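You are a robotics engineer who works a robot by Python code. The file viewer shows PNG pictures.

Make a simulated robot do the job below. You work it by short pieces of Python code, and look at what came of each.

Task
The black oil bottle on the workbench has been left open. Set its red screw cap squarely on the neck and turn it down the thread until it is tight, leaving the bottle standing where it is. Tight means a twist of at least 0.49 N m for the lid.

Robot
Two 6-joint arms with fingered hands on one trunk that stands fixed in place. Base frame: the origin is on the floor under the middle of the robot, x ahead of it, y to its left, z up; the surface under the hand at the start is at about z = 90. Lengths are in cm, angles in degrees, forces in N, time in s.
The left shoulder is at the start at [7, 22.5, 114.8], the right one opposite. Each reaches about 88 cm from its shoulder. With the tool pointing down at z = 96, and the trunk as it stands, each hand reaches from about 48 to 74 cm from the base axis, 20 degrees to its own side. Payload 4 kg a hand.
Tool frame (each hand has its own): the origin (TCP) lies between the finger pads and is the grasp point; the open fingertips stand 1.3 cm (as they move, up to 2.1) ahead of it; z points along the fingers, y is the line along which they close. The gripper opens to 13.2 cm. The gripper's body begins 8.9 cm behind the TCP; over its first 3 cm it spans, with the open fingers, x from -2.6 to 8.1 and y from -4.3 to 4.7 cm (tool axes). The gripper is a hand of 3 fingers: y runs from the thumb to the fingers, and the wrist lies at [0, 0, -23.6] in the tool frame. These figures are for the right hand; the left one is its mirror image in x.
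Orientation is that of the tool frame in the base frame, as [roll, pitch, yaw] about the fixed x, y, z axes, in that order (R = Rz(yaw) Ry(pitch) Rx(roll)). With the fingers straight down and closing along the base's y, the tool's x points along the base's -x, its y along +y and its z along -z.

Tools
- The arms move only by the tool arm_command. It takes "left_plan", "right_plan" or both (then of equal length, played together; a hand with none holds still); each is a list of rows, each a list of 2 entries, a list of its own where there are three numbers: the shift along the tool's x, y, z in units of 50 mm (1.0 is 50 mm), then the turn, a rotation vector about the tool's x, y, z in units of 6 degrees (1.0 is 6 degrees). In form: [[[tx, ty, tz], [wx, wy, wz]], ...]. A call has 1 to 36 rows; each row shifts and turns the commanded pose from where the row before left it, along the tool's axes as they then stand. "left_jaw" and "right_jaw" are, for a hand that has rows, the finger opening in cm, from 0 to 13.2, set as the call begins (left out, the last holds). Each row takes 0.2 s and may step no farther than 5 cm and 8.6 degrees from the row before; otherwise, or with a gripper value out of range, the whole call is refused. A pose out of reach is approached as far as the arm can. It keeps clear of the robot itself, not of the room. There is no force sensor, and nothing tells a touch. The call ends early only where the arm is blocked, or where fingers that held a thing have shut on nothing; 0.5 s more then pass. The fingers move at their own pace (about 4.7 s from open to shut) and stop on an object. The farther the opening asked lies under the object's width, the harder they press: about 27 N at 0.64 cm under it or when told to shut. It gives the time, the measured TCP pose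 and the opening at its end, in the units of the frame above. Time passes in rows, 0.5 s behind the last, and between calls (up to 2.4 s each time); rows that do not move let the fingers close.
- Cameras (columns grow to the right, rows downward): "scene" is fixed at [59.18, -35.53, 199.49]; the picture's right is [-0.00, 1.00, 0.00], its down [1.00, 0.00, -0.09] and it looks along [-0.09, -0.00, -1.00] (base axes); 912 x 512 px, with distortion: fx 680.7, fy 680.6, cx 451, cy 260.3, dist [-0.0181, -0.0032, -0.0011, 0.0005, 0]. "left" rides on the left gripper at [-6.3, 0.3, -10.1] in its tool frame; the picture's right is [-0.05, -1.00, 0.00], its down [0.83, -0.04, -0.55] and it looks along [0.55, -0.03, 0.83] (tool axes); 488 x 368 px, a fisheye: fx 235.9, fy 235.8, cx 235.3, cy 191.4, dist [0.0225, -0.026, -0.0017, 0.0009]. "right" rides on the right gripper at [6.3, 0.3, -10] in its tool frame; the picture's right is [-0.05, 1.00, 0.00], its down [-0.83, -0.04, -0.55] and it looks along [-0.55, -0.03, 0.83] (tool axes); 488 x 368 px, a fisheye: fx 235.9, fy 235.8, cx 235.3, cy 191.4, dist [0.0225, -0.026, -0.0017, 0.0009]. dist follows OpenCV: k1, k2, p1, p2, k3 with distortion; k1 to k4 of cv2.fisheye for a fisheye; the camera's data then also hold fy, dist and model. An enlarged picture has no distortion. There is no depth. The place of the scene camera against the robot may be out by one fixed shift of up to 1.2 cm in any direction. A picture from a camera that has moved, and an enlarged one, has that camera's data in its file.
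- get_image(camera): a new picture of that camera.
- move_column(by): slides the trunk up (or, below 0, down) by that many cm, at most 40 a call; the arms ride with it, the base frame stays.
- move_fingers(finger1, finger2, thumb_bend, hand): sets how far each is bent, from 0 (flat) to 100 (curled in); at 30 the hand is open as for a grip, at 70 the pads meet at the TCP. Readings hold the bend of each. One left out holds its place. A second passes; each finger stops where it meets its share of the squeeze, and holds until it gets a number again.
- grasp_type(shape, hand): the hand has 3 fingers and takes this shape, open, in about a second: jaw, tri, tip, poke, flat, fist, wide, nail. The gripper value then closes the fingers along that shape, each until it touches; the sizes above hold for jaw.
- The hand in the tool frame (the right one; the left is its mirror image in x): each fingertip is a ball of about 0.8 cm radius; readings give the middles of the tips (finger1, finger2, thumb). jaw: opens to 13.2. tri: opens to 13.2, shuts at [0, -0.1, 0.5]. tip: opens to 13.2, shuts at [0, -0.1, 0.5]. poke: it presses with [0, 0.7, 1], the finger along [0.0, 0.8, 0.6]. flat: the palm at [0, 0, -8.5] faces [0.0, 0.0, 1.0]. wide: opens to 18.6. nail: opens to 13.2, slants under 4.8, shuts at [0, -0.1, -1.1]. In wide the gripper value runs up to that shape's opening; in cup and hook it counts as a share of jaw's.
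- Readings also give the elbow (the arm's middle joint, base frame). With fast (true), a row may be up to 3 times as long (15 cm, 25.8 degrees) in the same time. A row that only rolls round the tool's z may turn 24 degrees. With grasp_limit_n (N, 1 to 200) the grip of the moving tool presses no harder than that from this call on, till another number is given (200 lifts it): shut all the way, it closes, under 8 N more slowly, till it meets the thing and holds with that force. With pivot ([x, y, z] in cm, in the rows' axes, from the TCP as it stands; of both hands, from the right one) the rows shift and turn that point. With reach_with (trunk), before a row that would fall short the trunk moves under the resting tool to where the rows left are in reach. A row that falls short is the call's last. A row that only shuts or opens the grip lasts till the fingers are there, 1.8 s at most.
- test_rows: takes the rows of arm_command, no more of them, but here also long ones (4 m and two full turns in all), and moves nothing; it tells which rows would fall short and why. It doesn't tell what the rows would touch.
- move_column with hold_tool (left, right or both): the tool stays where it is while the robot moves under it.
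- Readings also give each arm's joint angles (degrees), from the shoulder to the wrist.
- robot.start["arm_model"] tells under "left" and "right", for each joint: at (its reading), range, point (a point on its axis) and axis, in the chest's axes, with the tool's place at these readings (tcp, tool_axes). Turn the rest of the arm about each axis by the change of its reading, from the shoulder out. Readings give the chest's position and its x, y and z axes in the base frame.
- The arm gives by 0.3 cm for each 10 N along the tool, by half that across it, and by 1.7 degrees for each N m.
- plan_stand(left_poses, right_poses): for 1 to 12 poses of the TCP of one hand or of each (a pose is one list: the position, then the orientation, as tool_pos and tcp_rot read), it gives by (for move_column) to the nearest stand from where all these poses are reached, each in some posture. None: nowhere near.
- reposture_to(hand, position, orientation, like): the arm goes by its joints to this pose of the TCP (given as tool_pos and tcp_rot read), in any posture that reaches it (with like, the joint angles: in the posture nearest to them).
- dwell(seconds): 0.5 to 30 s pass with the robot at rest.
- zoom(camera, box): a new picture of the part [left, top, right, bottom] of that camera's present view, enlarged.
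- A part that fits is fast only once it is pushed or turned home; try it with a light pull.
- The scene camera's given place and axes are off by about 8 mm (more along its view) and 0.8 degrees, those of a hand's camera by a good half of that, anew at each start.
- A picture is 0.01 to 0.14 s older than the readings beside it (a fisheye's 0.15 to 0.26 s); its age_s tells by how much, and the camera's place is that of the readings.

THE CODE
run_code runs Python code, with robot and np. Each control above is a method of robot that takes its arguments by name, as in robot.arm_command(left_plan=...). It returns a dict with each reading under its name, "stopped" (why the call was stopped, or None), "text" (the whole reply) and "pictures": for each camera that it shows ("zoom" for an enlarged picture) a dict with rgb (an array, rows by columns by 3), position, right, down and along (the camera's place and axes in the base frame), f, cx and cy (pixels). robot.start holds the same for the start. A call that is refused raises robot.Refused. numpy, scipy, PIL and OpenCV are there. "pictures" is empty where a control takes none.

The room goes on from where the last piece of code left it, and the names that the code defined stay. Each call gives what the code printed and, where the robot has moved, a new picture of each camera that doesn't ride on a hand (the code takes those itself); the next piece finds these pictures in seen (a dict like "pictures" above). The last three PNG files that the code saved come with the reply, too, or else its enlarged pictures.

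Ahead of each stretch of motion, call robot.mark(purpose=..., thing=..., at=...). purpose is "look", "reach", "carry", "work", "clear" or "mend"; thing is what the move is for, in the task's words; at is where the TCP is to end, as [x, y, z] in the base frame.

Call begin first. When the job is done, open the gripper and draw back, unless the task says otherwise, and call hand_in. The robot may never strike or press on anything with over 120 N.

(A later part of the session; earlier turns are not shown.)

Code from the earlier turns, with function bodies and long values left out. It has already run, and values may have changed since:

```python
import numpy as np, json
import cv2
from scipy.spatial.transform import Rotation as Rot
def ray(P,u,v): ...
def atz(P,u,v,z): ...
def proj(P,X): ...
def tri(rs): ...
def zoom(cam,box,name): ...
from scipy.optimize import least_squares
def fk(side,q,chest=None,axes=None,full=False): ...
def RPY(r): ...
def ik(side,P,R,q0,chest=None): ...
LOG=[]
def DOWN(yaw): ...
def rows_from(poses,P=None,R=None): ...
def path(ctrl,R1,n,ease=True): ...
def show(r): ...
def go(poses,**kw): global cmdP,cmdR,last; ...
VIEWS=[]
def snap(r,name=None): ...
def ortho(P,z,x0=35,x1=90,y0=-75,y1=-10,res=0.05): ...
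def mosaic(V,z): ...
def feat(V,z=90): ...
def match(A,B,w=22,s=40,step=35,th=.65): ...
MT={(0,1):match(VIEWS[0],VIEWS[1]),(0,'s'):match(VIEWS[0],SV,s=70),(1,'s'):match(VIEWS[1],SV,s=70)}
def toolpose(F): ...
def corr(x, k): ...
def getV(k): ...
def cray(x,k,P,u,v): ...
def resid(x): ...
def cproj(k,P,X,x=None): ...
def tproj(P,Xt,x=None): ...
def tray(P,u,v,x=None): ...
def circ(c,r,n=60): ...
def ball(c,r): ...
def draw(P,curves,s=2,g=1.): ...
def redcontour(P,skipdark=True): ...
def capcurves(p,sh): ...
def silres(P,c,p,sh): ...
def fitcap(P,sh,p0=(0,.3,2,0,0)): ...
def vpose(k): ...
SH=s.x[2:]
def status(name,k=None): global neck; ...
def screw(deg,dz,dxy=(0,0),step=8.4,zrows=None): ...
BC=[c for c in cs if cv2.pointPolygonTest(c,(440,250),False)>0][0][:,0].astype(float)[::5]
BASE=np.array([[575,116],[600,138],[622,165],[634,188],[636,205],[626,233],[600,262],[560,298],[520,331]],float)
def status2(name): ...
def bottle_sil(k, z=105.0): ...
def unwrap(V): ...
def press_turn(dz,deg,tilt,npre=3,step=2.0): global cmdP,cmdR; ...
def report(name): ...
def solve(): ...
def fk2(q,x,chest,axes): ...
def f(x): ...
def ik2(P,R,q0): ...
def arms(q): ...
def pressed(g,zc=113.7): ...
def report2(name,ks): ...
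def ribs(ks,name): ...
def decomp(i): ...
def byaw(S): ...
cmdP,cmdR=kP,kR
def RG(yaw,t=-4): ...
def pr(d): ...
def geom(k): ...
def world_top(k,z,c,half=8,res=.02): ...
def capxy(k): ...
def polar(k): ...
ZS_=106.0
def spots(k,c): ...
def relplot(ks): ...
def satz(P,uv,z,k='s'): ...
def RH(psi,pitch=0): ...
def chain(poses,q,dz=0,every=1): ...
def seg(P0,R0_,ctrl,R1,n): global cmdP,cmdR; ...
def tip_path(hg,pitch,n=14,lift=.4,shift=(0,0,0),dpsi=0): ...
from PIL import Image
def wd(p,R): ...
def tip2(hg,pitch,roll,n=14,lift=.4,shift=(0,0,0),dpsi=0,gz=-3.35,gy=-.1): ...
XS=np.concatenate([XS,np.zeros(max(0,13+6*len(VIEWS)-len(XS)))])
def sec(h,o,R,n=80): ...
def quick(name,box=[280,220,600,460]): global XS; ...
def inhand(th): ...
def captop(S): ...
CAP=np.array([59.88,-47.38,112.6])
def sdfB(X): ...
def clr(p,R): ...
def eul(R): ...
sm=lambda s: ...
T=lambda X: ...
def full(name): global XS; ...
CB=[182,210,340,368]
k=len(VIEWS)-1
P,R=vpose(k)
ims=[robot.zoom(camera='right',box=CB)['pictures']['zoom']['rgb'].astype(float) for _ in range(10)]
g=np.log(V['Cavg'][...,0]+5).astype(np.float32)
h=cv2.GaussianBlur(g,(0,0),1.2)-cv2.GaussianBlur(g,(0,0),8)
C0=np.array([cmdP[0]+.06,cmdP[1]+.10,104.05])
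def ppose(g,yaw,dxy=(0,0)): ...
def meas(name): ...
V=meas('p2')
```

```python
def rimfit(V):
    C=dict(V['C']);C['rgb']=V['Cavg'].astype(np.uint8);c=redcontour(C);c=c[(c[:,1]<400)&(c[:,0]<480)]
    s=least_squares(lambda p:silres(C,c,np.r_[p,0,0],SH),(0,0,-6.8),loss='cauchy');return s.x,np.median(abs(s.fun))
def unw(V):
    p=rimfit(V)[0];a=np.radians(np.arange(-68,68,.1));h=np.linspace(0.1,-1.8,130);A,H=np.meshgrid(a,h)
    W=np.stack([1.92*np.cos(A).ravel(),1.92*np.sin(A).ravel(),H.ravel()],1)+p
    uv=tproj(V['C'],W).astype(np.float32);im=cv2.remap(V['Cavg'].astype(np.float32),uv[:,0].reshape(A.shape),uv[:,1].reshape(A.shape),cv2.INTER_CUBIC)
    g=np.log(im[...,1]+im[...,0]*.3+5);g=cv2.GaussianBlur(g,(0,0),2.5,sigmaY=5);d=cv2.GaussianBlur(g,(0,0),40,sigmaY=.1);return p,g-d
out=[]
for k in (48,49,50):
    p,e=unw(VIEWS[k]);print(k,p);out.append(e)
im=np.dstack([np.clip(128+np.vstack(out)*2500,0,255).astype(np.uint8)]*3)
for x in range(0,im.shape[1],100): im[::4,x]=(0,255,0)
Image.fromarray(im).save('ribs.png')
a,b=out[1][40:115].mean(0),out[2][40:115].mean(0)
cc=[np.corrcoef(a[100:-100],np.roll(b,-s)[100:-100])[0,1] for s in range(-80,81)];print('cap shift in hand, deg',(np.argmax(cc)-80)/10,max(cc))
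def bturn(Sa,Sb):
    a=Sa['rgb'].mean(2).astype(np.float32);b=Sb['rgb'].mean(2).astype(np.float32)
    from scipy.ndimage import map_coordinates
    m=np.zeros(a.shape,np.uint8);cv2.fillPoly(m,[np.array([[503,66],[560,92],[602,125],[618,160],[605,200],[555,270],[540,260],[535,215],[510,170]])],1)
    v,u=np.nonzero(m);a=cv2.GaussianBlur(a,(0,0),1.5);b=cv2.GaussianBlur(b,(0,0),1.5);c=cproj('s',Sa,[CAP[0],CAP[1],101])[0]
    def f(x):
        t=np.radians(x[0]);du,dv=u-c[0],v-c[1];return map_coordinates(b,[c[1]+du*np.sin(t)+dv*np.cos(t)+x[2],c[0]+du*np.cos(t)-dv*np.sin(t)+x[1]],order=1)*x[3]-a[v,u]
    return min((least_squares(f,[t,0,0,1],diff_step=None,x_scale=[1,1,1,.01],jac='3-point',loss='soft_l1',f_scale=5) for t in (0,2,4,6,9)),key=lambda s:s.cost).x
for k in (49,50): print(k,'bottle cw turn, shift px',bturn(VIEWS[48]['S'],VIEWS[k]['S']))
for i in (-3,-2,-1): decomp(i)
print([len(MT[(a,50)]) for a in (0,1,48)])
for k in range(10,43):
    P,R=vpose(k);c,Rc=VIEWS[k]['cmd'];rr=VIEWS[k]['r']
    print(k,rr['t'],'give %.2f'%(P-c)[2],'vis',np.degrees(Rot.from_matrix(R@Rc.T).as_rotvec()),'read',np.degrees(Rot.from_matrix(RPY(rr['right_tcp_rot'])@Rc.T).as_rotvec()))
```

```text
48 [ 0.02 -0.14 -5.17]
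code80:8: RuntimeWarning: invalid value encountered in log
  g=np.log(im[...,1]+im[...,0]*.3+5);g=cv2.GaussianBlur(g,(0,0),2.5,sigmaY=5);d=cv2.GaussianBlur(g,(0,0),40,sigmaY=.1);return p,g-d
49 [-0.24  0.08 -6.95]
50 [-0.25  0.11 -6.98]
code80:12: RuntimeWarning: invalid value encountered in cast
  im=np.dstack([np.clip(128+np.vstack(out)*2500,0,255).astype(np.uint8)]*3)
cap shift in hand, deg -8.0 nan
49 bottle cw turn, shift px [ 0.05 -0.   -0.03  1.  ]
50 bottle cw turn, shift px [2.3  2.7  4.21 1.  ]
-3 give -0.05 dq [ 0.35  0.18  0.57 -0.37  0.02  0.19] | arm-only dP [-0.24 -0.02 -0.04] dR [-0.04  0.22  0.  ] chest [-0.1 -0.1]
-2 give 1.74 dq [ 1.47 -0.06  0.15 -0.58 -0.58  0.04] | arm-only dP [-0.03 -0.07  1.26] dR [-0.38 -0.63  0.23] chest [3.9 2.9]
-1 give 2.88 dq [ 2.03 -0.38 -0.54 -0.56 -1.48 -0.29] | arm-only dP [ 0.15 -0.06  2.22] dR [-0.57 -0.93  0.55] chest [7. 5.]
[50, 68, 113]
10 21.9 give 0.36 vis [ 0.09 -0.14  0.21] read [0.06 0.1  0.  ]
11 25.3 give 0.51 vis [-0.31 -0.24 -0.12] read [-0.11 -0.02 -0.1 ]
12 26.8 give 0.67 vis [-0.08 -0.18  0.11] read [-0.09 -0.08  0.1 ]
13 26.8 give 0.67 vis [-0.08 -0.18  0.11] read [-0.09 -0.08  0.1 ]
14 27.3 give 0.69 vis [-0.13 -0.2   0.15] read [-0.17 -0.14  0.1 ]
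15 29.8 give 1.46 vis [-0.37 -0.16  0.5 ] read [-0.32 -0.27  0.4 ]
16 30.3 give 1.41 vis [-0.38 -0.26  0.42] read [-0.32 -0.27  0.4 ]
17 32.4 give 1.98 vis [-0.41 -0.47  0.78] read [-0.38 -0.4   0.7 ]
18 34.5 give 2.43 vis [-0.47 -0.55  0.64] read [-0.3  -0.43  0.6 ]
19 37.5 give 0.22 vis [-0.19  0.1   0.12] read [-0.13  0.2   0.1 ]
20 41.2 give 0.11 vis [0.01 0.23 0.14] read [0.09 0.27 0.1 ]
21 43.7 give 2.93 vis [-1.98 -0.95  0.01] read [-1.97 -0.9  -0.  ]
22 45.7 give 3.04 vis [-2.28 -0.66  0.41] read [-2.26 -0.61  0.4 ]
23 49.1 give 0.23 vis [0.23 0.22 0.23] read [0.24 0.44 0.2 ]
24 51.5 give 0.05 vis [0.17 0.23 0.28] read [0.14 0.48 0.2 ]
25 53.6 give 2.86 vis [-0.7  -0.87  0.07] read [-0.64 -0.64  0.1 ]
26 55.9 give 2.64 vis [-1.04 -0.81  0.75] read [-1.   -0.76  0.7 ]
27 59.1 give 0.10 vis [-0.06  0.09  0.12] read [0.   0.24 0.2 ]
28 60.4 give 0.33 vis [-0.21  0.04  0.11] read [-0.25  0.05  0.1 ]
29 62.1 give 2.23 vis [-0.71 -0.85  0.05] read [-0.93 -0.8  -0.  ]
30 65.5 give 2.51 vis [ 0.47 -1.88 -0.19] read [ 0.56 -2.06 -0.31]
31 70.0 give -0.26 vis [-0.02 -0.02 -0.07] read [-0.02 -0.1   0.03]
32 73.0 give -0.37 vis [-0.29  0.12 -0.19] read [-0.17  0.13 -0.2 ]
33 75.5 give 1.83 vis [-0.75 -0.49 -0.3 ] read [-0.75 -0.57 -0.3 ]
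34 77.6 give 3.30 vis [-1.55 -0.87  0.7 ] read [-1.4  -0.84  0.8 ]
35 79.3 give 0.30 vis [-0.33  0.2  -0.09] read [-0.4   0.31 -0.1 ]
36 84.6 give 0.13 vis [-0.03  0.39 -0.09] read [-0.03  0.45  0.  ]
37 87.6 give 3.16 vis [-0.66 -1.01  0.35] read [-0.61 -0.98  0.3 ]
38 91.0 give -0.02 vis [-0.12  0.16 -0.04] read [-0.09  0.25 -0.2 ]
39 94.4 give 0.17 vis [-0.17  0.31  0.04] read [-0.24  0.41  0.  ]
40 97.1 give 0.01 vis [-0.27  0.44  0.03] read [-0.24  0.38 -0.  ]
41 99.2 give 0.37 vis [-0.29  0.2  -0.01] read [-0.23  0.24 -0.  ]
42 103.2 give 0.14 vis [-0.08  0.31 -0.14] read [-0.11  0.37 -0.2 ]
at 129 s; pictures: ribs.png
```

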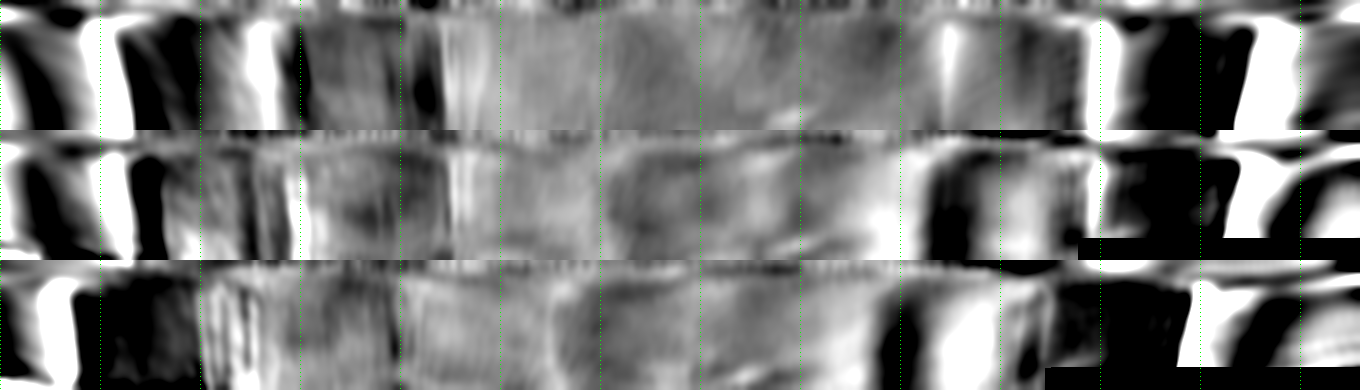

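```python
np.set_printoptions(precision=3,suppress=True,linewidth=200)
for i,(p,R,r_) in enumerate(LOG):
    dP=np.array(r_['right_tool_pos'])-p;dR=np.degrees(Rot.from_matrix(RPY(r_['right_tcp_rot'])@R.T).as_rotvec())
    A=np.array(r_['chest axes'])
    print(i,r_['t'],'P',np.round(r_['right_tool_pos'],1),'dP',dP.round(2),'dR',dR.round(2),'yaw',r_['right_tcp_rot'][2],'ch',r_['chest position'],(A[2,:2]*1e3),A[0,1]*1e3,'L',r_['left_tool_pos'],r_['right_opening'])
```

```text
0.  ] yaw -125.0 ch [2.15, 0.11, 114.68] [18.7  0.4] 0.0 L [54.66, 22.51, 121.96] 3.23
10 21.9 P [ 60.3 -47.  112.3] dP [-0.16  0.1   0.31] dR [0.06 0.1  0.  ] yaw 110.0 ch [2.15, 0.05, 114.72] [18.1  0.9] 0.0 L [54.64, 22.61, 121.77] 3.23
11 25.3 P [ 60.4 -46.8 112.2] dP [-0.04  0.11  0.46] dR [-0.11 -0.02 -0.1 ] yaw -7.1 ch [2.18, 0.05, 114.72] [18.3  0.8] 0.0 L [54.66, 22.6, 121.76] 3.25
12 26.8 P [ 60.4 -46.8 112.1] dP [-0.17  0.12  0.61] dR [-0.09 -0.08  0.1 ] yaw -54.9 ch [2.14, 0.06, 114.72] [17.9  1. ] 0.0 L [54.63, 22.62, 121.78] 3.27
13 29.8 P [ 60.5 -46.8 112.2] dP [-0.34  0.19  1.48] dR [-0.32 -0.27  0.4 ] yaw -68.6 ch [1.88, 0.15, 114.73] [15.9  2. ] 0.0 L [54.42, 22.76, 121.93] 3.3
14 32.4 P [ 60.4 -46.8 111.9] dP [-0.51  0.28  1.94] dR [-0.38 -0.4   0.7 ] yaw -76.3 ch [1.65, 0.4, 114.69] [14.8  3. ] 0.0 L [54.24, 22.78, 121.88] 3.37
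15 34.5 P [ 60.4 -46.8 111.7] dP [-0.68  0.38  2.41] dR [-0.3  -0.43  0.6 ] yaw -84.4 ch [1.72, 0.34, 114.71] [13.5  3.4] 0.0 L [54.15, 22.89, 122.08] 3.41
16 37.5 P [ 60.4 -46.7 112. ] dP [-0.14  0.07  0.19] dR [-0.13  0.2   0.1 ] yaw -8.9 ch [2.15, 0.03, 114.63] [18.6  0.1] 0.0 L [54.7, 22.54, 121.81] 3.3
17 38.8 P [ 60.3 -46.8 111.8] dP [-0.19 -0.   -0.03] dR [0.09 0.27 0.1 ] yaw -8.9 ch [2.27, 0.07, 114.77] [19.3 -0.1] 0.0 L [54.79, 22.55, 121.94] 4.47
18 40.0 P [ 60.3 -46.5 114.3] dP [-0.2   0.28  0.08] dR [0.09 0.27 0.1 ] yaw -8.9 ch [2.27, 0.08, 114.77] [19.3  0. ] 0.0 L [54.79, 22.56, 121.93] 4.38
19 41.2 P [ 60.2 -46.6 114.3] dP [-0.23  0.18  0.1 ] dR [0.09 0.27 0.1 ] yaw -8.9 ch [2.26, 0.08, 114.77] [19.2  0. ] 0.0 L [54.78, 22.56, 121.93] 2.0
20 43.7 P [ 60.1 -46.7 113.9] dP [-0.84  0.25  2.89] dR [-1.97 -0.9  -0.  ] yaw -9.0 ch [1.55, 0.37, 114.82] [13.  4.] 0.0 L [53.92, 22.99, 121.98] 2.16
21 45.7 P [ 60.6 -46.7 114. ] dP [-0.38  0.32  2.99] dR [-2.26 -0.61  0.4 ] yaw -20.6 ch [1.67, 0.45, 114.76] [14.1  4.5] 0.0 L [54.28, 22.92, 121.96] 2.17
22 47.5 P [ 60.6 -46.5 114.4] dP [-0.1   0.23  0.  ] dR [0.2  0.35 0.2 ] yaw -20.8 ch [2.21, 0.0, 114.75] [19.1  0. ] 0.0 L [54.78, 22.43, 121.92] 2.17
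23 49.1 P [ 60.4 -46.9 113.4] dP [-0.06 -0.04  0.1 ] dR [0.24 0.44 0.2 ] yaw -20.8 ch [2.22, 0.0, 114.75] [19.2  0. ] 0.0 L [54.79, 22.43, 121.87] 4.33
24 49.7 P [ 60.2 -46.8 113. ] dP [-0.12 -0.01  0.13] dR [0.2  0.35 0.2 ] yaw -20.8 ch [2.21, -0.01, 114.75] [19.  -0.1] 0.0 L [54.77, 22.42, 121.88] 4.33
25 51.5 P [ 60.2 -46.8 112.9] dP [-0.1  -0.    0.08] dR [0.14 0.48 0.2 ] yaw -20.8 ch [2.24, 0.0, 114.74] [19.3  0. ] 0.0 L [54.74, 22.43, 121.74] 3.2
26 53.6 P [ 60.4 -46.7 112.3] dP [-0.69  0.41  2.89] dR [-0.64 -0.64  0.1 ] yaw -20.9 ch [1.43, 0.58, 114.84] [11.9  4.7] 0.0 L [54.06, 22.99, 122.01] 3.54
27 55.9 P [ 60.6 -46.9 112. ] dP [-0.42  0.27  2.65] dR [-1.   -0.76  0.7 ] yaw -36.3 ch [1.75, 0.33, 114.73] [13.9  3.5] 0.0 L [54.33, 22.94, 121.96] 3.62
28 57.2 P [ 60.4 -46.9 112.4] dP [-0.15  0.04  0.15] dR [-0.16  0.71 -0.2 ] yaw -34.2 ch [2.18, 0.04, 114.72] [19.4 -0.2] 0.0 L [54.79, 22.47, 121.95] 3.24
29 59.1 P [ 60.4 -46.8 113.4] dP [-0.07  0.13  0.07] dR [0.   0.24 0.2 ] yaw -33.8 ch [2.16, 0.05, 114.75] [19.2 -0.1] 0.0 L [54.73, 22.48, 121.91] 4.18
30 60.4 P [ 60.2 -46.8 113.6] dP [-0.2  -0.03  0.35] dR [-0.25  0.05  0.1 ] yaw -33.9 ch [2.2, 0.03, 114.78] [18.4 -0.2] 0.0 L [54.68, 22.5, 121.84] 2.76
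31 62.1 P [ 60.2 -46.9 113.4] dP [-0.54  0.18  2.18] dR [-0.93 -0.8  -0.  ] yaw -34.0 ch [1.65, 0.32, 114.79] [14.   3.3] 0.0 L [54.16, 22.84, 121.93] 2.95
32 65.5 P [ 60.9 -47.1 112.6] dP [-0.06  0.04  2.61] dR [ 0.56 -2.06 -0.31] yaw -48.3 ch [2.23, -0.06, 114.74] [18.5  0.3] -0.2 L [54.75, 22.45, 121.82] 0.0
33 70.0 P [ 58.4 -49.5 111.7] dP [ 0.09 -0.06 -0.19] dR [-0.02 -0.1   0.03] yaw -47.9 ch [2.25, -0.09, 114.79] [18.8  0. ] -0.2 L [54.74, 22.44, 121.8] 0.0
34 71.1 P [ 58.8 -48.9 114.6] dP [ 0.18  0.1  -0.43] dR [-0.01  0.18 -0.07] yaw -48.0 ch [2.18, -0.07, 114.66] [19.2 -0.1] -0.2 L [54.78, 22.42, 121.78] 0.0
35 73.0 P [ 60.6 -46.7 113.9] dP [ 0.25  0.03 -0.5 ] dR [-0.17  0.13 -0.2 ] yaw -34.2 ch [2.17, -0.06, 114.66] [19.1  0. ] -0.1 L [54.77, 22.43, 121.78] 2.55
36 75.5 P [ 60.5 -46.6 113.4] dP [-0.43  0.24  1.74] dR [-0.75 -0.57 -0.3 ] yaw -34.3 ch [1.81, 0.27, 114.7] [15.4  2.8] -0.1 L [54.36, 22.8, 121.88] 3.04
37 77.6 P [ 60.5 -46.5 113.5] dP [-0.7   0.48  3.41] dR [-1.4  -0.84  0.8 ] yaw -37.2 ch [1.46, 0.67, 114.71] [12.2  5.1] 0.4 L [53.99, 23.19, 122.06] 3.36
38 79.3 P [ 61.  -46.9 110.3] dP [-0.24  0.04  0.25] dR [-0.4   0.31 -0.1 ] yaw -43.1 ch [2.2, -0.06, 114.74] [18.7 -0.1] 0.3 L [54.66, 22.45, 121.93] 2.76
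39 80.3 P [ 61.1 -46.9 110.2] dP [-0.12  0.02  0.19] dR [-0.26  0.17 -0.1 ] yaw -43.1 ch [2.24, -0.05, 114.74] [19.  0.] 0.3 L [54.7, 22.5, 121.82] 4.38
40 82.2 P [ 60.5 -46.5 114.3] dP [-0.05  0.14  0.06] dR [0.04 0.52 0.  ] yaw -43.0 ch [2.25, -0.05, 114.74] [19.2  0. ] 0.3 L [54.72, 22.5, 121.79] 4.31
41 84.6 P [ 60.5 -46.5 114.3] dP [-0.05  0.14  0.07] dR [-0.03  0.45  0.  ] yaw -43.0 ch [2.25, -0.05, 114.74] [19.2  0. ] 0.3 L [54.72, 22.5, 121.78] 2.23
42 87.6 P [ 60.7 -46.3 113.6] dP [-0.47  0.66  3.21] dR [-0.61 -0.98  0.3 ] yaw -45.7 ch [1.55, 0.57, 114.86] [13.3  5.6] -0.7 L [54.11, 23.18, 121.83] 2.73
43 89.6 P [ 60.3 -46.6 114.4] dP [-0.25  0.06  0.24] dR [-0.1   0.24 -0.1 ] yaw -43.1 ch [2.11, -0.04, 114.72] [19.  0.] -0.6 L [54.66, 22.44, 121.81] 2.21
44 91.0 P [ 60.4 -46.5 114.1] dP [-0.16  0.13 -0.03] dR [-0.09  0.25 -0.2 ] yaw -43.2 ch [2.12, -0.05, 114.72] [19.1  0. ] -0.6 L [54.67, 22.44, 121.77] 2.76
45 92.9 P [ 60.7 -46.6 112.1] dP [-0.08  0.32  0.26] dR [-0.31  0.48  0.01] yaw -43.0 ch [2.1, 0.11, 114.67] [18.1  0.8] 0.4 L [54.61, 22.57, 121.8] 3.14
46 94.4 P [ 60.6 -46.7 112. ] dP [-0.25  0.23  0.25] dR [-0.24  0.41  0.  ] yaw -43.0 ch [2.12, 0.02, 114.72] [18.5  0.2] 0.4 L [54.67, 22.56, 121.9] 3.13
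47 97.1 P [ 60.6 -46.8 113.3] dP [-0.01 -0.03  0.05] dR [-0.24  0.38 -0.  ] yaw -43.0 ch [2.23, -0.01, 114.76] [19.2  0. ] 0.4 L [54.7, 22.44, 121.73] 3.93
48 99.2 P [ 60.4 -46.6 113.6] dP [-0.21  0.02  0.29] dR [-0.23  0.24 -0.  ] yaw -43.0 ch [2.07, -0.03, 114.71] [18.5  0.3] 0.4 L [54.76, 22.59, 121.83] 2.67
49 100.9 P [ 60.3 -46.7 114. ] dP [-0.14  0.16  0.07] dR [-0.19  0.44 -0.2 ] yaw -38.2 ch [2.11, -0.05, 114.71] [18.9  0.1] 0.3 L [54.8, 22.57, 121.83] 10.67
50 103.2 P [ 60.3 -47.  105.1] dP [-0.17 -0.09  0.18] dR [-0.11  0.37 -0.2 ] yaw -38.2 ch [2.19, 0.1, 114.62] [19.1  0. ] 0.3 L [54.67, 22.52, 121.8] 10.67
51 107.6 P [ 69.2 -35.   99.6] dP [-0.11  0.03 -0.15] dR [-0.17  0.08  0.13] yaw 52.4 ch [2.19, 0.09, 114.62] [19.1 -0.1] 0.2 L [54.67, 22.51, 121.81] 14.1
52 109.7 P [ 69.2 -35.2  94.4] dP [-0.16 -0.15  0.11] dR [-0.3   0.3  -0.01] yaw 51.6 ch [2.19, 0.1, 114.62] [19.  0.] 0.2 L [54.66, 22.52, 121.81] 14.1
53 111.8 P [ 69.2 -35.2  94.3] dP [-0.14 -0.15  0.08] dR [-0.3   0.3  -0.11] yaw 51.5 ch [2.2, 0.09, 114.62] [19.2 -0.1] 0.1 L [54.68, 22.5, 121.8] 11.06
54 115.7 P [ 62.1 -44.2 104. ] dP [-0.15  0.24  0.27] dR [-0.38  0.01  0.4 ] yaw 50.1 ch [2.21, -0.14, 114.59] [20.  -0.7] 0.1 L [54.8, 22.41, 121.63] 10.92
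55 117.5 P [ 59.9 -47.5 103. ] dP [-0.23  0.03  0.35] dR [-0.2  -0.32  0.38] yaw 46.0 ch [2.23, -0.13, 114.72] [19.1 -0.6] 0.1 L [54.64, 22.48, 121.74] 10.92
56 118.2 P [ 59.8 -47.5 102.9] dP [-0.38 -0.01  0.53] dR [-0.34 -0.47  0.41] yaw 46.7 ch [2.03, 0.09, 114.82] [17.9  0.4] 0.1 L [54.55, 22.55, 121.83] 10.91
57 120.2 P [ 60.  -47.6 102.4] dP [-0.17 -0.14  0.06] dR [-0.1  -0.08  0.44] yaw 45.3 ch [2.12, -0.02, 114.79] [19.  0.] 0.0 L [54.7, 22.45, 121.81] 15.08
58 124.8 P [ 59.9 -47.4 105.2] dP [-0.17  0.03 -0.05] dR [ 0.05  0.25 -0.1 ] yaw -31.1 ch [2.15, -0.03, 114.79] [19.3 -0.1] 0.0 L [54.72, 22.45, 121.8] 15.08
59 127.1 P [ 60.2 -47.4 103.5] dP [-0.38  0.14  1.74] dR [-0.6  -0.84  0.2 ] yaw -30.8 ch [1.8, 0.37, 114.78] [15.3  2.9] 0.0 L [54.44, 22.87, 121.9] 10.42
60 129.3 P [ 60.3 -47.4 103.3] dP [-0.49  0.31  2.88] dR [-0.92 -1.35  0.6 ] yaw -37.4 ch [1.47, 0.47, 114.88] [12.2  5. ] 0.0 L [53.98, 23.01, 121.94] 10.42
at 129 s; pictures: none, as the robot has not moved
```

```python
np.set_printoptions(precision=2,suppress=True,linewidth=200)
V=meas('p3')
print(VIEWS[50]['full']['age_s'],[t['age_s'] for t in VIEWS[50]['tiles']],V['full']['age_s'])
print(VIEWS[50]['full']['position'],V['full']['position'],toolpose(VIEWS[50]['full'])[0],toolpose(V['full'])[0])
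for k in (49,50,51):
    P,R=toolpose(VIEWS[k]['full']);print(k,np.degrees(np.arctan2(R[1,0],R[0,0])),XS[13+6*k:19+6*k], bturn(VIEWS[48]['S'],VIEWS[k]['S']))
a=VIEWS[50]['full']['rgb'].mean(2);b=V['full']['rgb'].mean(2)
Image.fromarray(cv2.resize(np.dstack([a,b,b]).astype(np.uint8),None,fx=2,fy=2,interpolation=cv2.INTER_CUBIC)).save('d.png')
```

```text
51 P [ 60.36 -47.44 103.41] give [-0.45  0.24  2.96] dR [-0.8  -1.71  1.14] palm [ 60.23 -47.44 111.91] tilt [ 0.87 -0.02] yaw -36.85862406099203
  cap (array([-0.19,  0.07, -6.56,  5.39, 10.93]), np.float64(7.354590449854975))
0.186 [0.186, 0.186, 0.186, 0.186, 0.186, 0.186, 0.186, 0.186, 0.186] 0.186
[ 65.05 -51.51 113.47] [ 65.05 -51.51 113.47] [ 60.33 -47.5  103.37] [ 60.33 -47.5  103.37]
49 -30.78349083169266 [-0.02 -0.04  0.06  0.1   0.1  -0.02] [ 0.05 -0.   -0.03  1.  ]
50 -37.41062399946383 [ 0.03  0.07  0.04  0.07 -0.33  0.55] [2.3 2.7 4.2 1. ]
51 -37.41062399946383 [ 0.03  0.07  0.04  0.07 -0.33  0.55] [2.29 2.71 4.21 1.  ]
at 129 s; pictures: p3_c.png, p3_s.png, d.png
```

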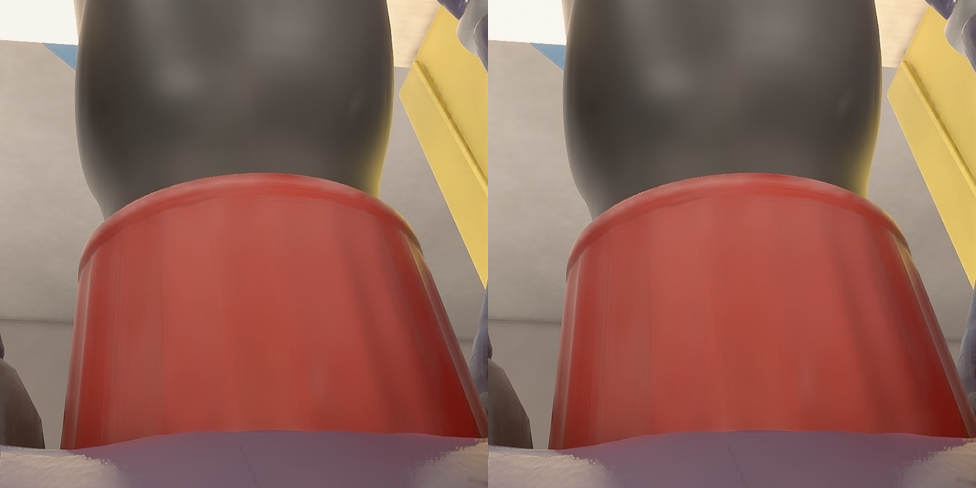

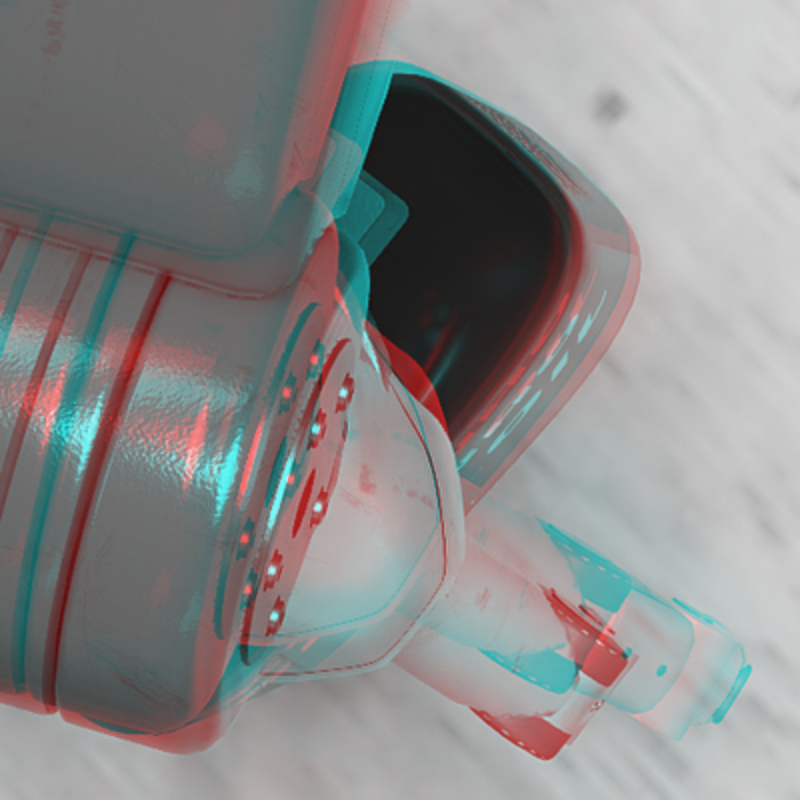

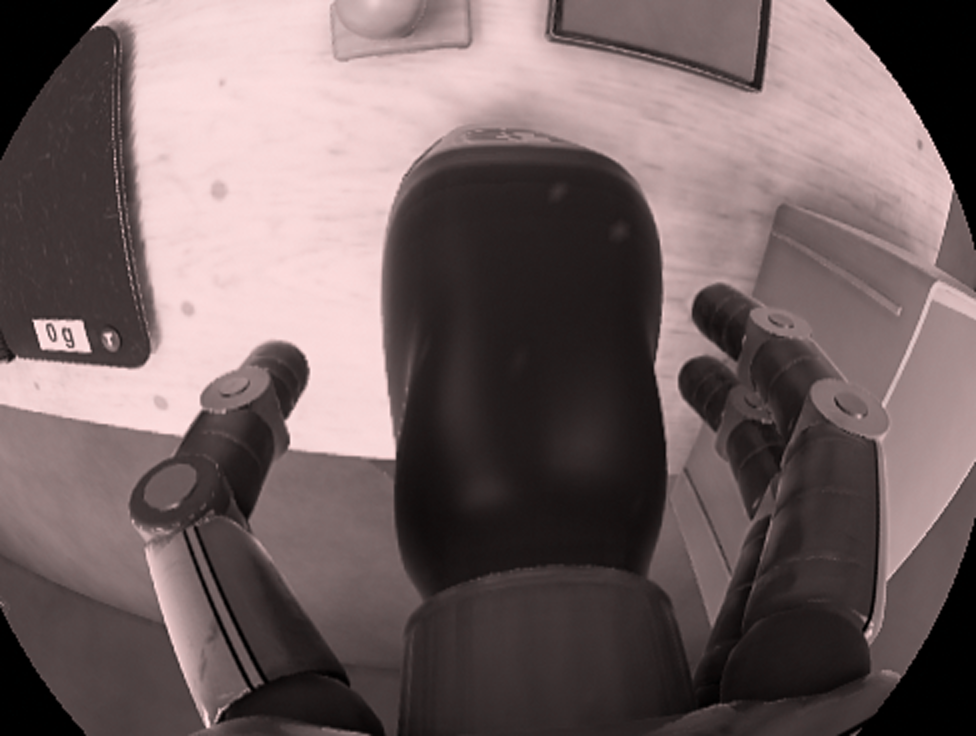

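```python
r=robot.dwell(seconds=0.5);last=r;LOG.append((cmdP.copy(),cmdR.copy(),r));show(r)
V=meas('p4');k=len(VIEWS)-1
print(XS[13+6*k:19+6*k], bturn(VIEWS[48]['S'],V['S']))
a=VIEWS[51]['full']['rgb'].mean(2);b=V['full']['rgb'].mean(2)
Image.fromarray(cv2.resize(np.dstack([a,b,b]).astype(np.uint8),None,fx=2,fy=2,interpolation=cv2.INTER_CUBIC)).save('d.png')
def ribs2(ks):
    out=[]
    for k in ks:
        p,e=unw(VIEWS[k]);print(k,p);out.append(np.nan_to_num(e))
    im=np.dstack([np.clip(128+np.vstack(out)*2000,0,255).astype(np.uint8)]*3)
    for x in range(0,im.shape[1],100): im[::4,x]=(0,255,0)
    Image.fromarray(im).save('ribs.png')
ribs2([49,50,k])
```

```text
t 129.8 stop None pos [ 60.32 -47.37 103.33] rot [-179.7, -0.5, -37.5] open 10.42 | dP [-0.49  0.31  2.88] dR [-0.84 -1.41  0.5 ]
   q [136.5, 29.5, 0.0, 58.7, -21.2, -73.8, 112.0] tips [[1.28, 6.11, 0.53], [-1.2, 6.13, 0.49], [0.01, -6.31, 0.4]] bend [38.0, 38.0, 39.0] chest [1.48, 0.43, 114.88]
52 P [ 60.38 -47.43 103.41] give [-0.43  0.25  2.96] dR [-0.88 -1.4   0.48] palm [ 60.29 -47.41 111.9 ] tilt [ 0.57 -0.1 ] yaw -37.51579824154118
  cap (array([-0.26,  0.11, -6.47,  5.03, 11.31]), np.float64(7.9565551866618875))
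[ 0.07  0.14 -0.02 -0.11 -0.04  0.01] [2.34 2.65 4.1  1.  ]
49 [-0.24  0.08 -6.89]
50 [-0.25  0.11 -6.92]
52 [-0.25  0.1  -6.93]
at 130 s; pictures: scene, p4_s.png, d.png, ribs.png
```

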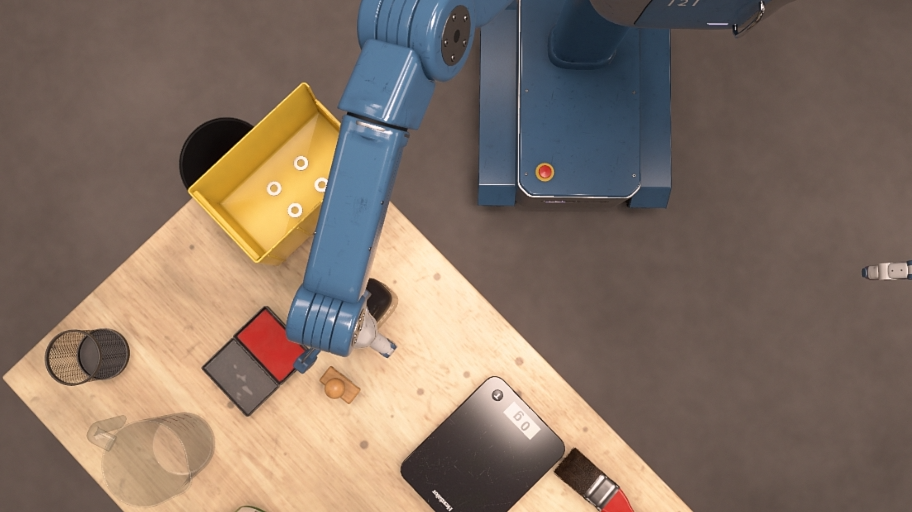

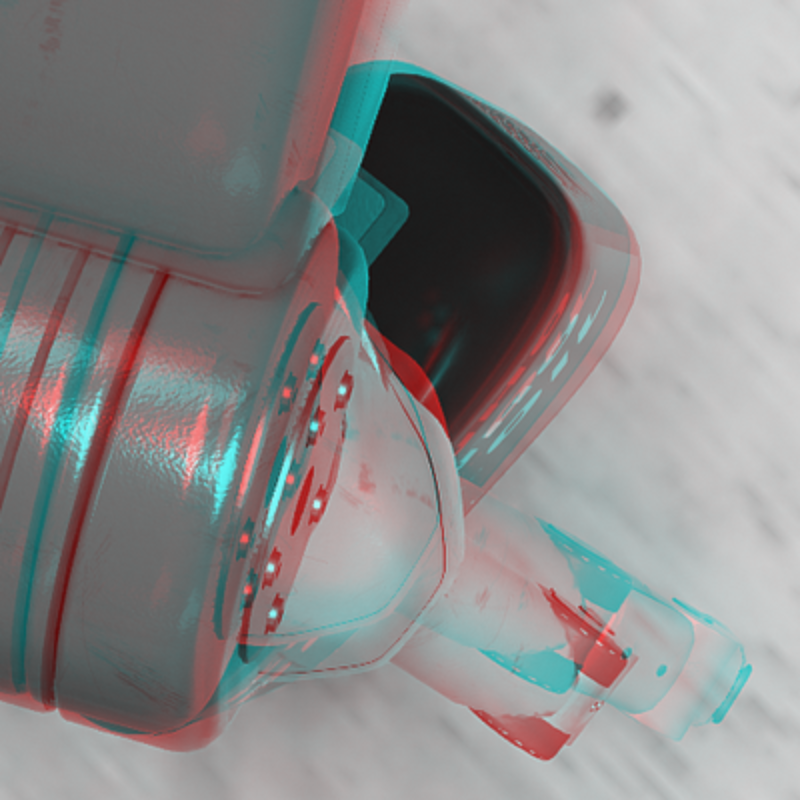

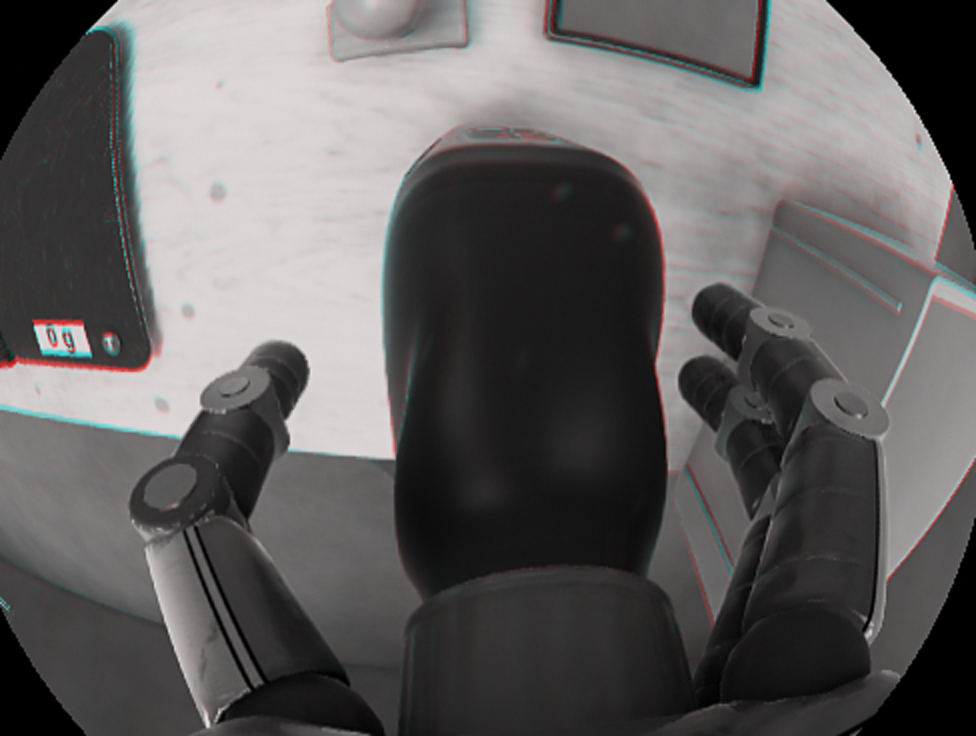

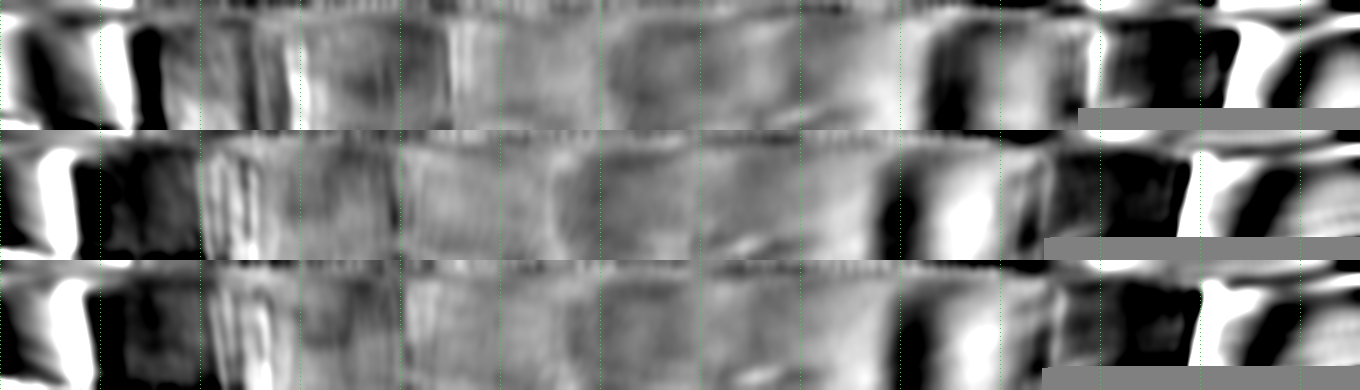

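```python
print(ZS_)
def spot(k,g):
    V=VIEWS[k];o,d=cray(XS,k,V['full'],*g);X=o+d*8;T=V['tiles'][3];u,v=cproj(k,T,X)[0]
    if not(25<u<462): T=V['tiles'][6];u,v=cproj(k,T,X)[0]
    a=T['rgb'].mean(2).astype(np.float32);h=cv2.GaussianBlur(a,(0,0),6)-cv2.GaussianBlur(a,(0,0),11)
    u,v=int(u),int(v);u0=max(0,u-16);w=h[v-16:v+17,u0:u+17];w=np.maximum(w-.7*w.max(),0);yy,xx=np.mgrid[:w.shape[0],:w.shape[1]]
    o,d=cray(XS,k,T,u0+(w*xx).sum()/w.sum(),v-16+(w*yy).sum()/w.sum());return o+d*(ZS_-o[2])/d[2]
GS={48:[(275,80),(299,98)],49:[(291.5,96.5),(320,118.5)],50:[(279,96),(310,115.5)],52:[(281,96),(312,115.5)]}
def bang(k):
    P,R=vpose(k);c=P+R@rimfit(VIEWS[k])[0];W=[spot(k,g)-c for g in GS[k]]
    print(k,'cap',c,'hand yaw %.2f'%np.degrees(np.arctan2(R[1,0],R[0,0])),[(round(float(np.hypot(*w[:2])),2),round(float(np.degrees(np.arctan2(w[1],w[0]))),2)) for w in W])
for k in GS: bang(k)
def ribshift(ka,kb):
    a,b=[np.nan_to_num(unw(VIEWS[k])[1])[25:100].mean(0) for k in (ka,kb)];a,b=np.gradient(a),np.gradient(b);o=[]
    for lo,hi in ((95,170),(410,490),(570,660),(880,990),(1180,1280)):
        cc=[np.corrcoef(a[lo:hi],b[lo+s:hi+s])[0,1] for s in range(-75,76)];o.append(((np.argmax(cc)-75)/10,round(max(cc),2)))
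    return np.array(o).T
for k in (50,52): print(k,ribshift(49,k))
```

```text
106.0
48 cap [ 59.91 -47.39 110.37] hand yaw -31.07 [(5.23, -42.86), (4.87, -55.91)]
49 cap [ 59.92 -47.42 110.34] hand yaw -30.81 [(5.2, -42.9), (4.82, -56.71)]
50 cap [ 59.98 -47.38 110.33] hand yaw -36.86 [(5.2, -43.77), (4.81, -57.25)]
52 cap [ 60.05 -47.35 110.33] hand yaw -37.52 [(5.2, -45.63), (4.81, -59.17)]
50 [[-5.7  -5.3  -3.4  -5.   -4.9 ]
 [ 0.89  0.57  0.62  0.93  0.96]]
52 [[-4.3  -4.2  -4.   -3.8  -3.8 ]
 [ 0.93  0.76  0.74  0.94  0.95]]
at 130 s; pictures: none, as the robot has not moved
```

```python
dxy=np.array([-.2,-.03])
robot.mark(purpose='work',thing='red screw cap',at=[60.2,-47.4,103.4])
r=go([ppose(3.6,y,dxy*s) for y,s in ((-38.4,.4),(-39.2,.8),(-40.2,1),(-41.2,1),(-42.1,1),(-42.7,1),(-43,1))])
V=meas('p5');k=len(VIEWS)-1
print(np.array(r['chest axes'])[2]*1e3,XS[13+6*k:19+6*k], bturn(VIEWS[48]['S'],V['S']))
print(ribshift(52,k));ribs2([49,52,k])
Image.fromarray(cv2.resize(V['full']['rgb'],None,fx=2,fy=2,interpolation=cv2.INTER_CUBIC)).save('d.png')
```

```text
t 131.3 stop None pos [ 60.26 -47.41 103.39] rot [-179.9, -0.4, -41.7] open 10.42 | dP [-0.35  0.3   2.94] dR [-0.96 -1.2   1.3 ]
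   q [136.7, 29.6, 0.0, 58.8, -21.6, -74.0, 116.3] tips [[1.28, 6.11, 0.53], [-1.2, 6.13, 0.49], [0.01, -6.31, 0.4]] bend [38.0, 38.0, 39.0] chest [1.53, 0.46, 114.84]
53 P [ 60.21 -47.54 103.4 ] give [-0.4   0.17  2.95] dR [-1.05 -0.99  1.3 ] palm [ 60.18 -47.5  111.9 ] tilt [ 0.15 -0.28] yaw -41.69895124857347
  cap (array([-0.23,  0.08, -6.5 ,  5.57, 11.09]), np.float64(7.55675655531644))
[ 12.9   4.8 999.9] [ 0.06  0.04 -0.   -0.15  0.08  0.04] [3.7  0.92 2.27 1.01]
[[-2.2  -0.8  -2.3  -2.5  -2.3 ]
 [ 0.79  0.71  0.94  0.99  0.99]]
49 [-0.24  0.08 -6.89]
52 [-0.25  0.1  -6.93]
53 [-0.23  0.09 -6.93]
at 131 s; pictures: scene, p5_s.png, ribs.png, d.png
```

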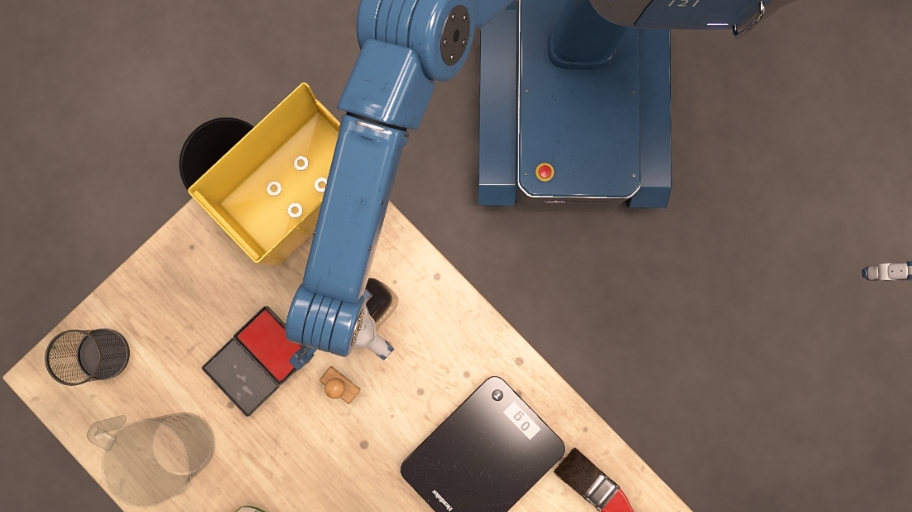

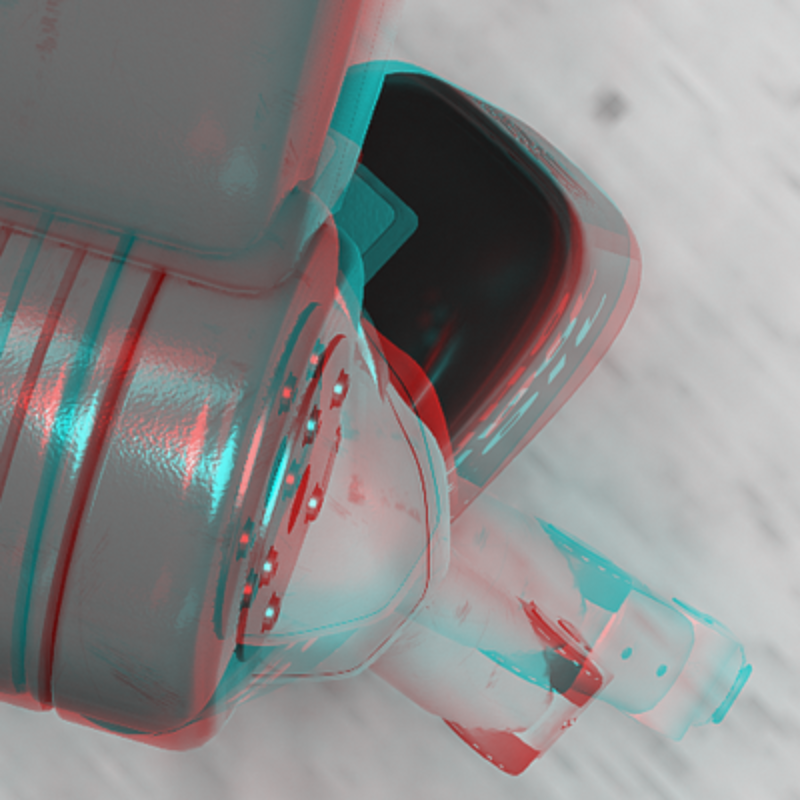

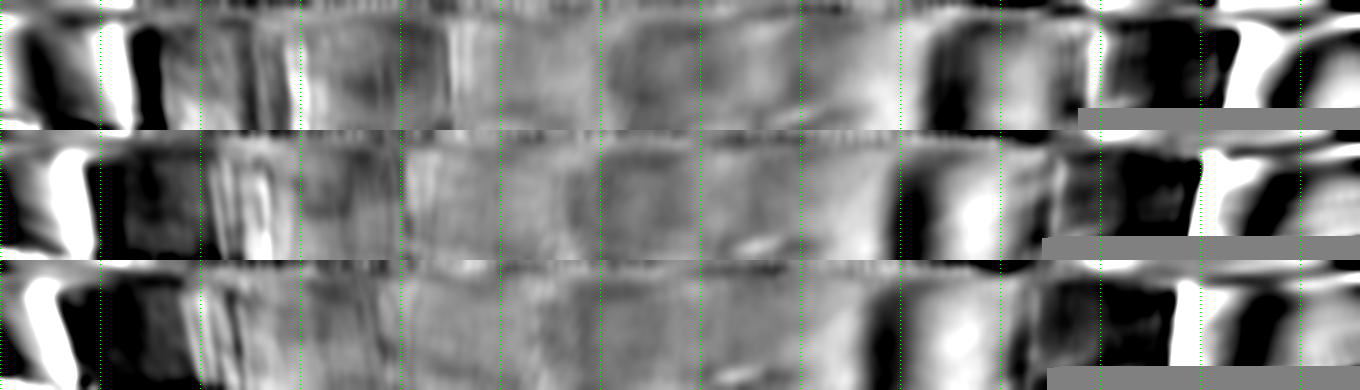

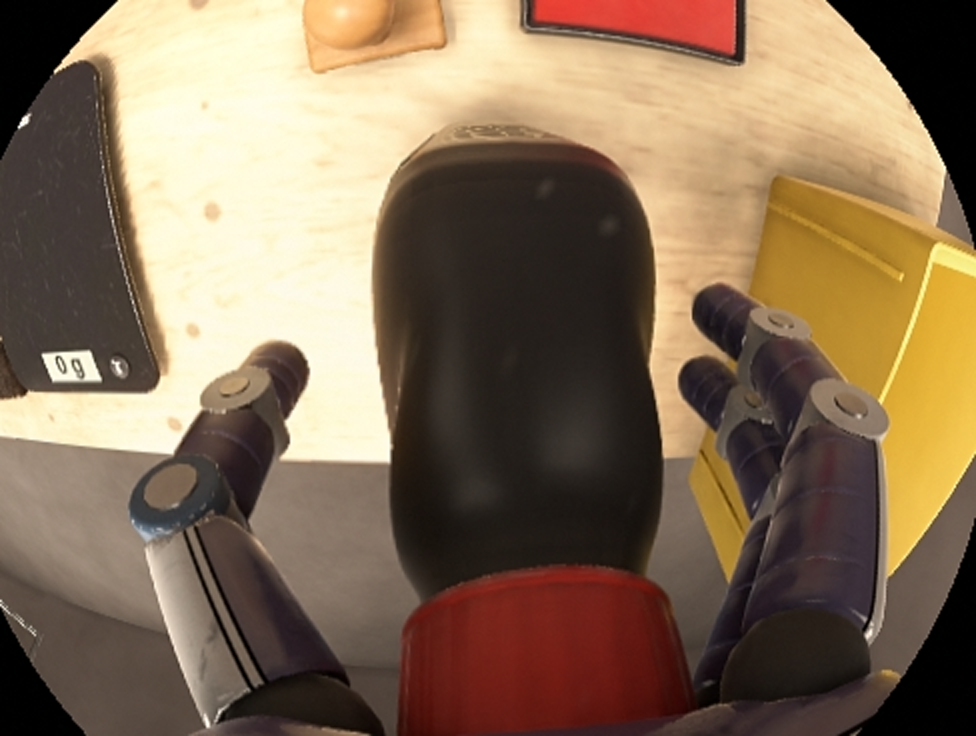

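```python
GS[53]=[(273,94),(304,112)];bang(53)
un=[]
for g,y in ((3.35,-42.4),(2.85,-42.0),(2.2,-41.9),(1.55,-41.8),(1.0,-41.8),(.55,-41.8),(0.,-41.8)):
    s=np.clip((3.6-g)/3,0,1);un.append(ppose(g,y,(-.2+.32*s+(.1 if g==0 else 0),-.03)))
U,RU=un[-1]
up=[(U+np.array([-.15*min(1,h/4),0,h]),RU) for h in (1.0,2.5,4.5,6.8,9.2,11.6)]
END=np.array([50.,-43.,124.])
b0=up[-1][0];bk=[]
for s in (.17,.34,.5,.66,.8,.92,1): bk.append(((1-s)**2*b0+2*s*(1-s)*(b0+[0,0,7])+s*s*END,RU))
t=robot.test_rows(right_plan=rows_from(un+up+bk))['text'];print(t)
if t.startswith('every row'):
    robot.mark(purpose='clear',thing='red screw cap',at=[float(a) for a in END])
    r=go(un+up+bk,right_jaw=13.0)
    V=quick('e1',[170,60,640,512])
    S=zoom('scene',[300,260,420,380],'e1_s.png');V['S']=S;Image.fromarray(draw(S,[BC,BASE],g=.7)[100:900,400:1400]).save('e1_s.png')
```

```text
53 cap [ 59.96 -47.42 110.33] hand yaw -41.70 [(5.2, -47.09), (4.81, -60.5)]
every row is in reach
right fingertips at the last pose, as now bent (base frame): [[46.6, -48.2, 123.5], [44.9, -46.6, 123.5], [54.0, -38.3, 123.6]]
t 135.9 stop None pos [ 50.04 -42.83 124.08] rot [180.0, -0.5, -41.6] open 12.98 | dP [0.04 0.17 0.08] dR [-0.28 -0.12  0.2 ]
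   q [167.1, 25.7, 0.0, 68.7, -25.3, -94.9, 122.6] tips [[1.19, 7.31, 0.45], [-1.16, 7.29, 0.52], [0.04, -7.36, 0.34]] bend [31.0, 30.0, 31.0] chest [2.28, -0.07, 114.68]
at 136 s; pictures: scene, e1_f.png, e1_z.png, e1_s.png
```

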